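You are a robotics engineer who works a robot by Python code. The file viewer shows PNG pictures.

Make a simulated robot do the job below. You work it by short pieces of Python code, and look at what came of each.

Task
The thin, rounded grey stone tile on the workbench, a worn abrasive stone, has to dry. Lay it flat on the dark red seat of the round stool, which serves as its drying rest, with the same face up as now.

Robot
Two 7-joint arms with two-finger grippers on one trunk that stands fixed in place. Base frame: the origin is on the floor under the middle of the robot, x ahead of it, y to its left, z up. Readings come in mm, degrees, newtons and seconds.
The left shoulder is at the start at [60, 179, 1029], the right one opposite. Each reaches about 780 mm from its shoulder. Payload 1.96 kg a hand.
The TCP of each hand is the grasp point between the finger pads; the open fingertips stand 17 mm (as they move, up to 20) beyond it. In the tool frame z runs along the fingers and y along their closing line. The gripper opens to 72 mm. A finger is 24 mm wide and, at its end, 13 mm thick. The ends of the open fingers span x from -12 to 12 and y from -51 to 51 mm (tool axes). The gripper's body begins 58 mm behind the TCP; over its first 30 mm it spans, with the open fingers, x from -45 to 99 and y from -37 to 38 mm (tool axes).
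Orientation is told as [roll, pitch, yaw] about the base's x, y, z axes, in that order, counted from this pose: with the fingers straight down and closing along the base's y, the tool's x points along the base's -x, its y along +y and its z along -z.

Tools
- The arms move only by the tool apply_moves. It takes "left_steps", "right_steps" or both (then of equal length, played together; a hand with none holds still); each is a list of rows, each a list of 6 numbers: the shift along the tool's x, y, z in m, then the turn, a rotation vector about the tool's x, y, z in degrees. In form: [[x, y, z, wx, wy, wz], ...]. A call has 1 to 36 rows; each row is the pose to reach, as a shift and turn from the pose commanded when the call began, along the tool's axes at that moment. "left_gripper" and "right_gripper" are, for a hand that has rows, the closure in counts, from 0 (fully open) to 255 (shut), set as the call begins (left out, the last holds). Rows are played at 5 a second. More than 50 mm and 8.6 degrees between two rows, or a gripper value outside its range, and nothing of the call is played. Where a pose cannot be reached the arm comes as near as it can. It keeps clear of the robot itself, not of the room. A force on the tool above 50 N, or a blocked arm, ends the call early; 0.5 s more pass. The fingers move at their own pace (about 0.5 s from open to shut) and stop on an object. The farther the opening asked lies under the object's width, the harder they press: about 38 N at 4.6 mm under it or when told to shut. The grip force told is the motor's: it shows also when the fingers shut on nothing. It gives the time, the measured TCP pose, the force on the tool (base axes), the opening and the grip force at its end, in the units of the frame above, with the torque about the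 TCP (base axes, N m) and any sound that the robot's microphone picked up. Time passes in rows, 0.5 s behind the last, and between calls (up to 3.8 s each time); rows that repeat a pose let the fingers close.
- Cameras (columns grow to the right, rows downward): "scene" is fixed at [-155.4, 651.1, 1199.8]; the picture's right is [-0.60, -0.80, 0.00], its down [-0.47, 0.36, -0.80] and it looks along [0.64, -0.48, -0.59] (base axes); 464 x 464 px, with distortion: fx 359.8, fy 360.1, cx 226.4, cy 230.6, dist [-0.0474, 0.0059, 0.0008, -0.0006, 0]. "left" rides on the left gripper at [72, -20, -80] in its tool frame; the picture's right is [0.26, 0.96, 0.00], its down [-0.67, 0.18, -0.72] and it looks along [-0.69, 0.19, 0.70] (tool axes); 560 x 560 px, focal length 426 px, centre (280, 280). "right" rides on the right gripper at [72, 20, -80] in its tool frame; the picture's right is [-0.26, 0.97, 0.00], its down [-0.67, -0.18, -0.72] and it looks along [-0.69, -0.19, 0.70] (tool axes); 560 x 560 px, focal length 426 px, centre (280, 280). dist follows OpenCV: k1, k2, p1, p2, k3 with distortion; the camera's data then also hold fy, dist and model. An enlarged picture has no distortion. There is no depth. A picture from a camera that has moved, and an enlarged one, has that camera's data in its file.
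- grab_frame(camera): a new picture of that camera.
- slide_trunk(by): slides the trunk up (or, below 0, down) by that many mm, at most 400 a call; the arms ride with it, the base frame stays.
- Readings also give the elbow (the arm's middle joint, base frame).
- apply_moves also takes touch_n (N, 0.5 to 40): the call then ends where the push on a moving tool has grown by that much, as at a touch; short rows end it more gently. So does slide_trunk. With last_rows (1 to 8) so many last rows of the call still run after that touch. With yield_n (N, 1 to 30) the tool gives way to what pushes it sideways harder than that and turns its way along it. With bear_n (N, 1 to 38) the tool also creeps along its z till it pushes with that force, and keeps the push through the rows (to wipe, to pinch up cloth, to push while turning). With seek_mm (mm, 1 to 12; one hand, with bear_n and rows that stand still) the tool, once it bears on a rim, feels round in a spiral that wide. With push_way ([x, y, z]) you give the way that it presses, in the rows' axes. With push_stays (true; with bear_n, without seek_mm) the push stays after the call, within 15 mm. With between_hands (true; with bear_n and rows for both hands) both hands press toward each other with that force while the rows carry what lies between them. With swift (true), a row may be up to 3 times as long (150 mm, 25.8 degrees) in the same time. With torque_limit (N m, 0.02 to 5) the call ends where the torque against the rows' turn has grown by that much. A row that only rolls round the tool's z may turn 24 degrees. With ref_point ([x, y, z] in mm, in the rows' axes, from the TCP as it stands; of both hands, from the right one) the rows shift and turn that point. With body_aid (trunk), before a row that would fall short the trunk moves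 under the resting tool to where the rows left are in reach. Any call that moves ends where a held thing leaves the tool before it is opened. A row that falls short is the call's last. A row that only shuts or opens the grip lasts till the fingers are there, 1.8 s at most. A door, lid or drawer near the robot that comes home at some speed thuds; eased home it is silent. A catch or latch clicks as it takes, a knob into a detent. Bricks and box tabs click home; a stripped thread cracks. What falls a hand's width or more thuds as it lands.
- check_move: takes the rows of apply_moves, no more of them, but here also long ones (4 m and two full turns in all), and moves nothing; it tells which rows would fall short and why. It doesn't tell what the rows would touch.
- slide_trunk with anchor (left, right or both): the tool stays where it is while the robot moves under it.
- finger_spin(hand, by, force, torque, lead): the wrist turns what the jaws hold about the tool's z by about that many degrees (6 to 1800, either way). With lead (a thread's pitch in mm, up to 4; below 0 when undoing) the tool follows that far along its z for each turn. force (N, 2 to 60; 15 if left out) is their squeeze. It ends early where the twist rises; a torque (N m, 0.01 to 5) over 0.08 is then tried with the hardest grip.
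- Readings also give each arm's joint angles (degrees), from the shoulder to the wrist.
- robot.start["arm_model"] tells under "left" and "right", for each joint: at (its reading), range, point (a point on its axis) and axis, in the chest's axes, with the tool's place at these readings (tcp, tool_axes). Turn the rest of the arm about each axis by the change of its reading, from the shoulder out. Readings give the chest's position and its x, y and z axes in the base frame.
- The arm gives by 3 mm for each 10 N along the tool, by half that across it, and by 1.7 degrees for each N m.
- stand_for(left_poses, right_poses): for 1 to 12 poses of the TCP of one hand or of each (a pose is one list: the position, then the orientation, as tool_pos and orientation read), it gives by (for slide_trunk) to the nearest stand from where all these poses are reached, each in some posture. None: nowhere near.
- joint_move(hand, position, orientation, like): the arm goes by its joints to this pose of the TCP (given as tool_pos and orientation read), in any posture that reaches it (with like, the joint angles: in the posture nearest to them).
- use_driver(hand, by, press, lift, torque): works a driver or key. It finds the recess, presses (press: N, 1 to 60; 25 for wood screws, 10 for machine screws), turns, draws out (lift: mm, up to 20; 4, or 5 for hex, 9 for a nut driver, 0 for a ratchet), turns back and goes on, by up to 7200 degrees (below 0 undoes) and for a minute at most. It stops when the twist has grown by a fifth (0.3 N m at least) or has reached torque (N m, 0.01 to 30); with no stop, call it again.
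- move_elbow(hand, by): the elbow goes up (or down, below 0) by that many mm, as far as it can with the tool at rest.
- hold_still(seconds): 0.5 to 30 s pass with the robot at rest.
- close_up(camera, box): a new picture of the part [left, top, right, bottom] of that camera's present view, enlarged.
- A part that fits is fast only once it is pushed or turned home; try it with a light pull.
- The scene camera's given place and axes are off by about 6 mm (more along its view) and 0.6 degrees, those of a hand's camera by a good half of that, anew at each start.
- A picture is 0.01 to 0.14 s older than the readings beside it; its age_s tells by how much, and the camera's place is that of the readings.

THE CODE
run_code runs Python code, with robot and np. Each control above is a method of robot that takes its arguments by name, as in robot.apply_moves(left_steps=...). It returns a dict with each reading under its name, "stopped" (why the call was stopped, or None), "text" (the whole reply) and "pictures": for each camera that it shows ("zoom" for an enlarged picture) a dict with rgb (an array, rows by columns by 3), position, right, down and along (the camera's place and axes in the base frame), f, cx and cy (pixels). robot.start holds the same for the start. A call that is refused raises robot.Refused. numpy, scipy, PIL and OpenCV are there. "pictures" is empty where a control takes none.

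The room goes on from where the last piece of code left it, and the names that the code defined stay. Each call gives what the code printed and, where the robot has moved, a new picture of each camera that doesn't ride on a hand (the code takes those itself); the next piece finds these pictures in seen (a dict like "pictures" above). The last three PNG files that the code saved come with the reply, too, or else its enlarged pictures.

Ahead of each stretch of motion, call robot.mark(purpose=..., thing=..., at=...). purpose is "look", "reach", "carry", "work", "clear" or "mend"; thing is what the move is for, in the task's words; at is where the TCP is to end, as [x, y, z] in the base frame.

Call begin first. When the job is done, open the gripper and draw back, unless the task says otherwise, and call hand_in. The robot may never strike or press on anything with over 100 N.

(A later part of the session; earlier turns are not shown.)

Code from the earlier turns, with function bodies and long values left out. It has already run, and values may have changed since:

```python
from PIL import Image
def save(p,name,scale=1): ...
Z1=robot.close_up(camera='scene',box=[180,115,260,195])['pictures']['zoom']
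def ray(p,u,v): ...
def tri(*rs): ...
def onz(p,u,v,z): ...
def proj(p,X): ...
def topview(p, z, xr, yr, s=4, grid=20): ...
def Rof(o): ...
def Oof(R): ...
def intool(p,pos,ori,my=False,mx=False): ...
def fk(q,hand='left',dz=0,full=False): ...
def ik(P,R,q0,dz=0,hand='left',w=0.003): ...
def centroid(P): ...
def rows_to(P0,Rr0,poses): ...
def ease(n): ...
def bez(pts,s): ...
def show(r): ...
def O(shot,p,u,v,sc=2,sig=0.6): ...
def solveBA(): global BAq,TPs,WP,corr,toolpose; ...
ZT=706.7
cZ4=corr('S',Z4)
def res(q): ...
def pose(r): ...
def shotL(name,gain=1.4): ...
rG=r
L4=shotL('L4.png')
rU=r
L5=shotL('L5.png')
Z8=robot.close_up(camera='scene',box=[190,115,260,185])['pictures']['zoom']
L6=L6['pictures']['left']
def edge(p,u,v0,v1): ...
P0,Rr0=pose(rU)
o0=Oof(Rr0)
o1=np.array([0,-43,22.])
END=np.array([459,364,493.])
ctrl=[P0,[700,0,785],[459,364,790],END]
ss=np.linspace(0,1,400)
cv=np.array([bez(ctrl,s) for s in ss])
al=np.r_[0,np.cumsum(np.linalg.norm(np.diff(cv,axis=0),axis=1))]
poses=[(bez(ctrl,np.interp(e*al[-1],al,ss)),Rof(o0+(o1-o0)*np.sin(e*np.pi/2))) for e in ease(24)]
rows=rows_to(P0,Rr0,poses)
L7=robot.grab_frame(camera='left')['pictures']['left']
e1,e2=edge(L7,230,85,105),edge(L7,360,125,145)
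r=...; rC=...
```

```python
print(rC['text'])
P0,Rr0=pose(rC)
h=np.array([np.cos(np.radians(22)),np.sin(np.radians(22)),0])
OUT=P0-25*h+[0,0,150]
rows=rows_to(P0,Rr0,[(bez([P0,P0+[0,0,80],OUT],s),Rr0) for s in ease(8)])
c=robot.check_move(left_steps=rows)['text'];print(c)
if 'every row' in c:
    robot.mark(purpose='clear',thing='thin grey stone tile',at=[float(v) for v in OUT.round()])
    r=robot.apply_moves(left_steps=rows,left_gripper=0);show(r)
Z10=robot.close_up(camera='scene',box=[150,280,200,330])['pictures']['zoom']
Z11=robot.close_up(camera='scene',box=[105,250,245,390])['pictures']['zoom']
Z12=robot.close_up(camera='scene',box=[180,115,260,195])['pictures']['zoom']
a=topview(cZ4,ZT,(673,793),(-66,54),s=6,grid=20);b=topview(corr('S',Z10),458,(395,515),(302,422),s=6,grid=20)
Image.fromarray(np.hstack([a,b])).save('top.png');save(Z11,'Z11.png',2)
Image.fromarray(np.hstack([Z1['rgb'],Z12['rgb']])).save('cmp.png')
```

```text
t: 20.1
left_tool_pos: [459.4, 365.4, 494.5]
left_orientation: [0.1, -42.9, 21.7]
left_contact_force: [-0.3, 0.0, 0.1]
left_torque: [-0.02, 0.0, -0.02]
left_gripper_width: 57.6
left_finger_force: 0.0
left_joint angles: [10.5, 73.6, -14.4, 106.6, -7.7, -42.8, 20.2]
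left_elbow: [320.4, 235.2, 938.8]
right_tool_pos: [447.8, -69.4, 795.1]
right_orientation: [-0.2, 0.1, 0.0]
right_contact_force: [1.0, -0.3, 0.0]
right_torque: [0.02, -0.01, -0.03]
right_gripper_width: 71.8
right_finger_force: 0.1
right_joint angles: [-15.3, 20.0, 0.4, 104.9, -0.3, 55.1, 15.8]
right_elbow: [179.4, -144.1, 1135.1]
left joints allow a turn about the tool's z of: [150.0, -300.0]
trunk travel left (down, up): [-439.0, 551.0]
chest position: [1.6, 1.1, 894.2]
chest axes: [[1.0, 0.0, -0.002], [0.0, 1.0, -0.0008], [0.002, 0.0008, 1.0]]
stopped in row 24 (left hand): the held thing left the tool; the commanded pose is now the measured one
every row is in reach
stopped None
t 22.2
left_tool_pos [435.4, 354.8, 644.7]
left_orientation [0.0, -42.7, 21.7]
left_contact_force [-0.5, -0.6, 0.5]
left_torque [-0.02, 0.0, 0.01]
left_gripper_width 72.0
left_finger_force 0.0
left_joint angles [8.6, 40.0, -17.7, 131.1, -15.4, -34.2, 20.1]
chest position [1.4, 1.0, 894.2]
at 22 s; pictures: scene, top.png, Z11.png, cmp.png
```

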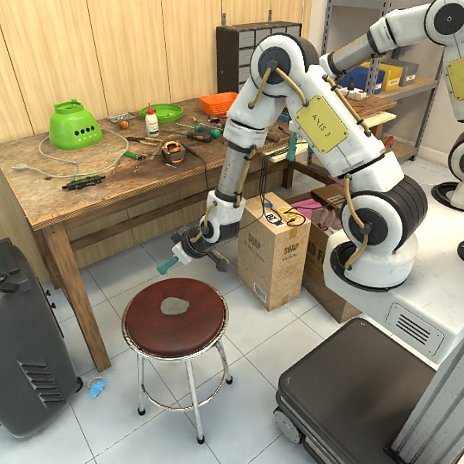

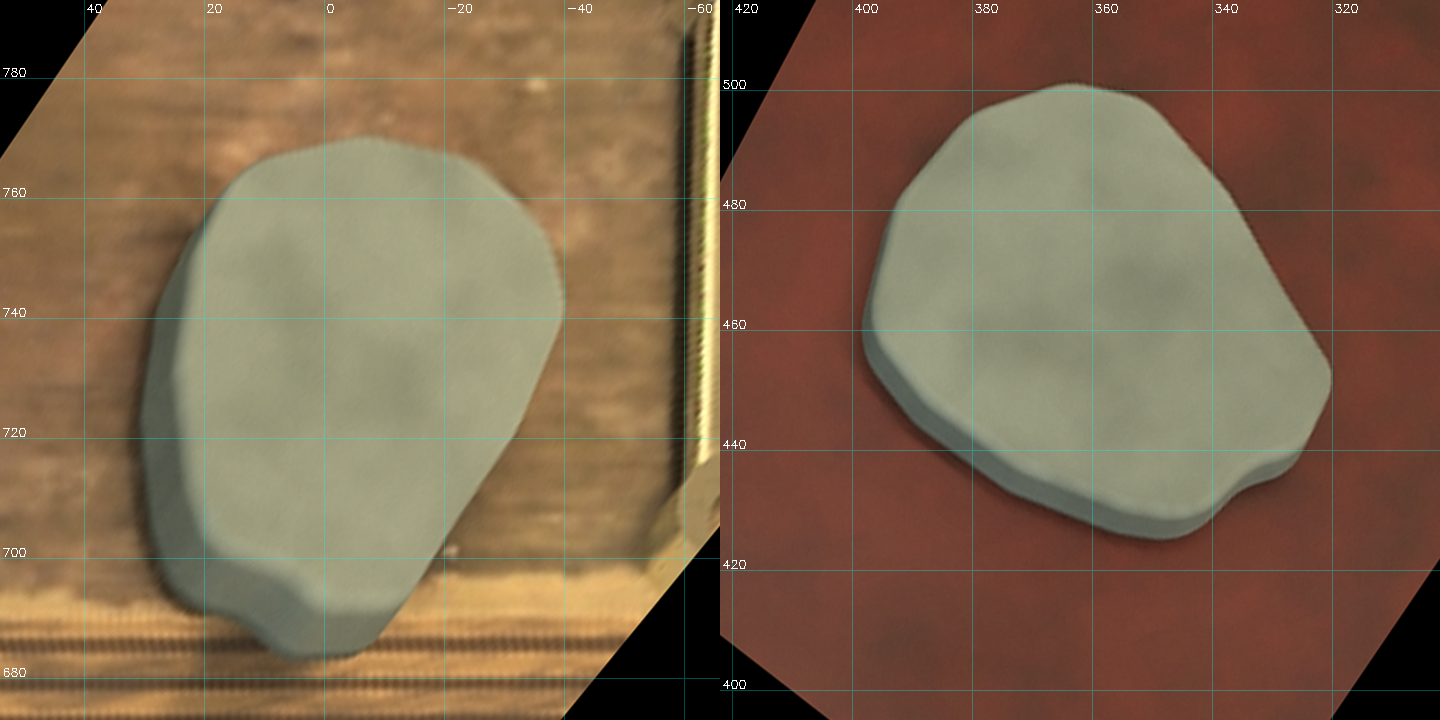

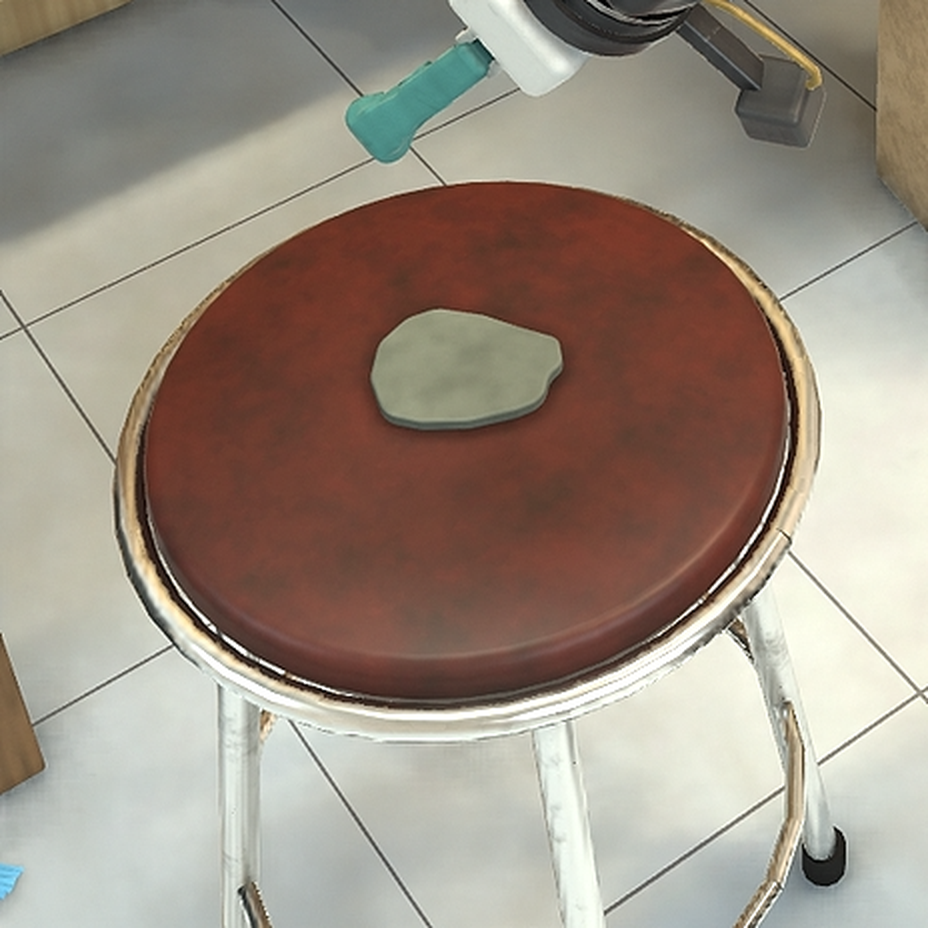

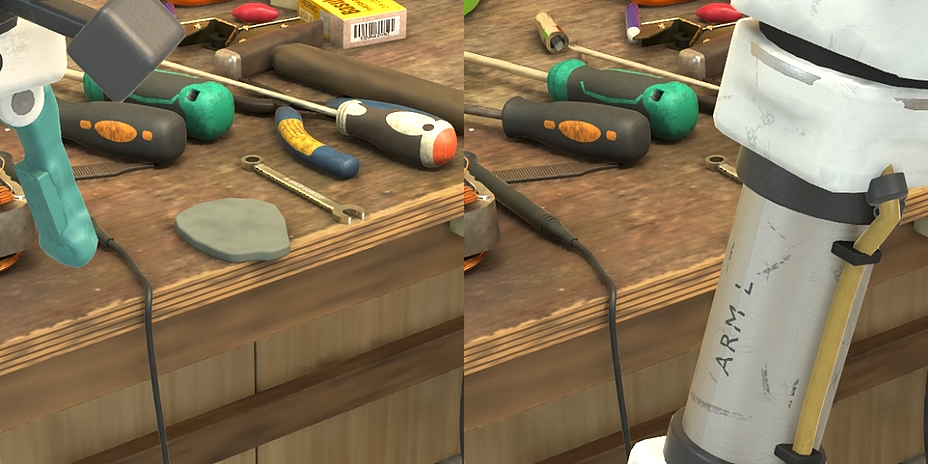

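Request:
hand_in()

```text
Handed in.
```

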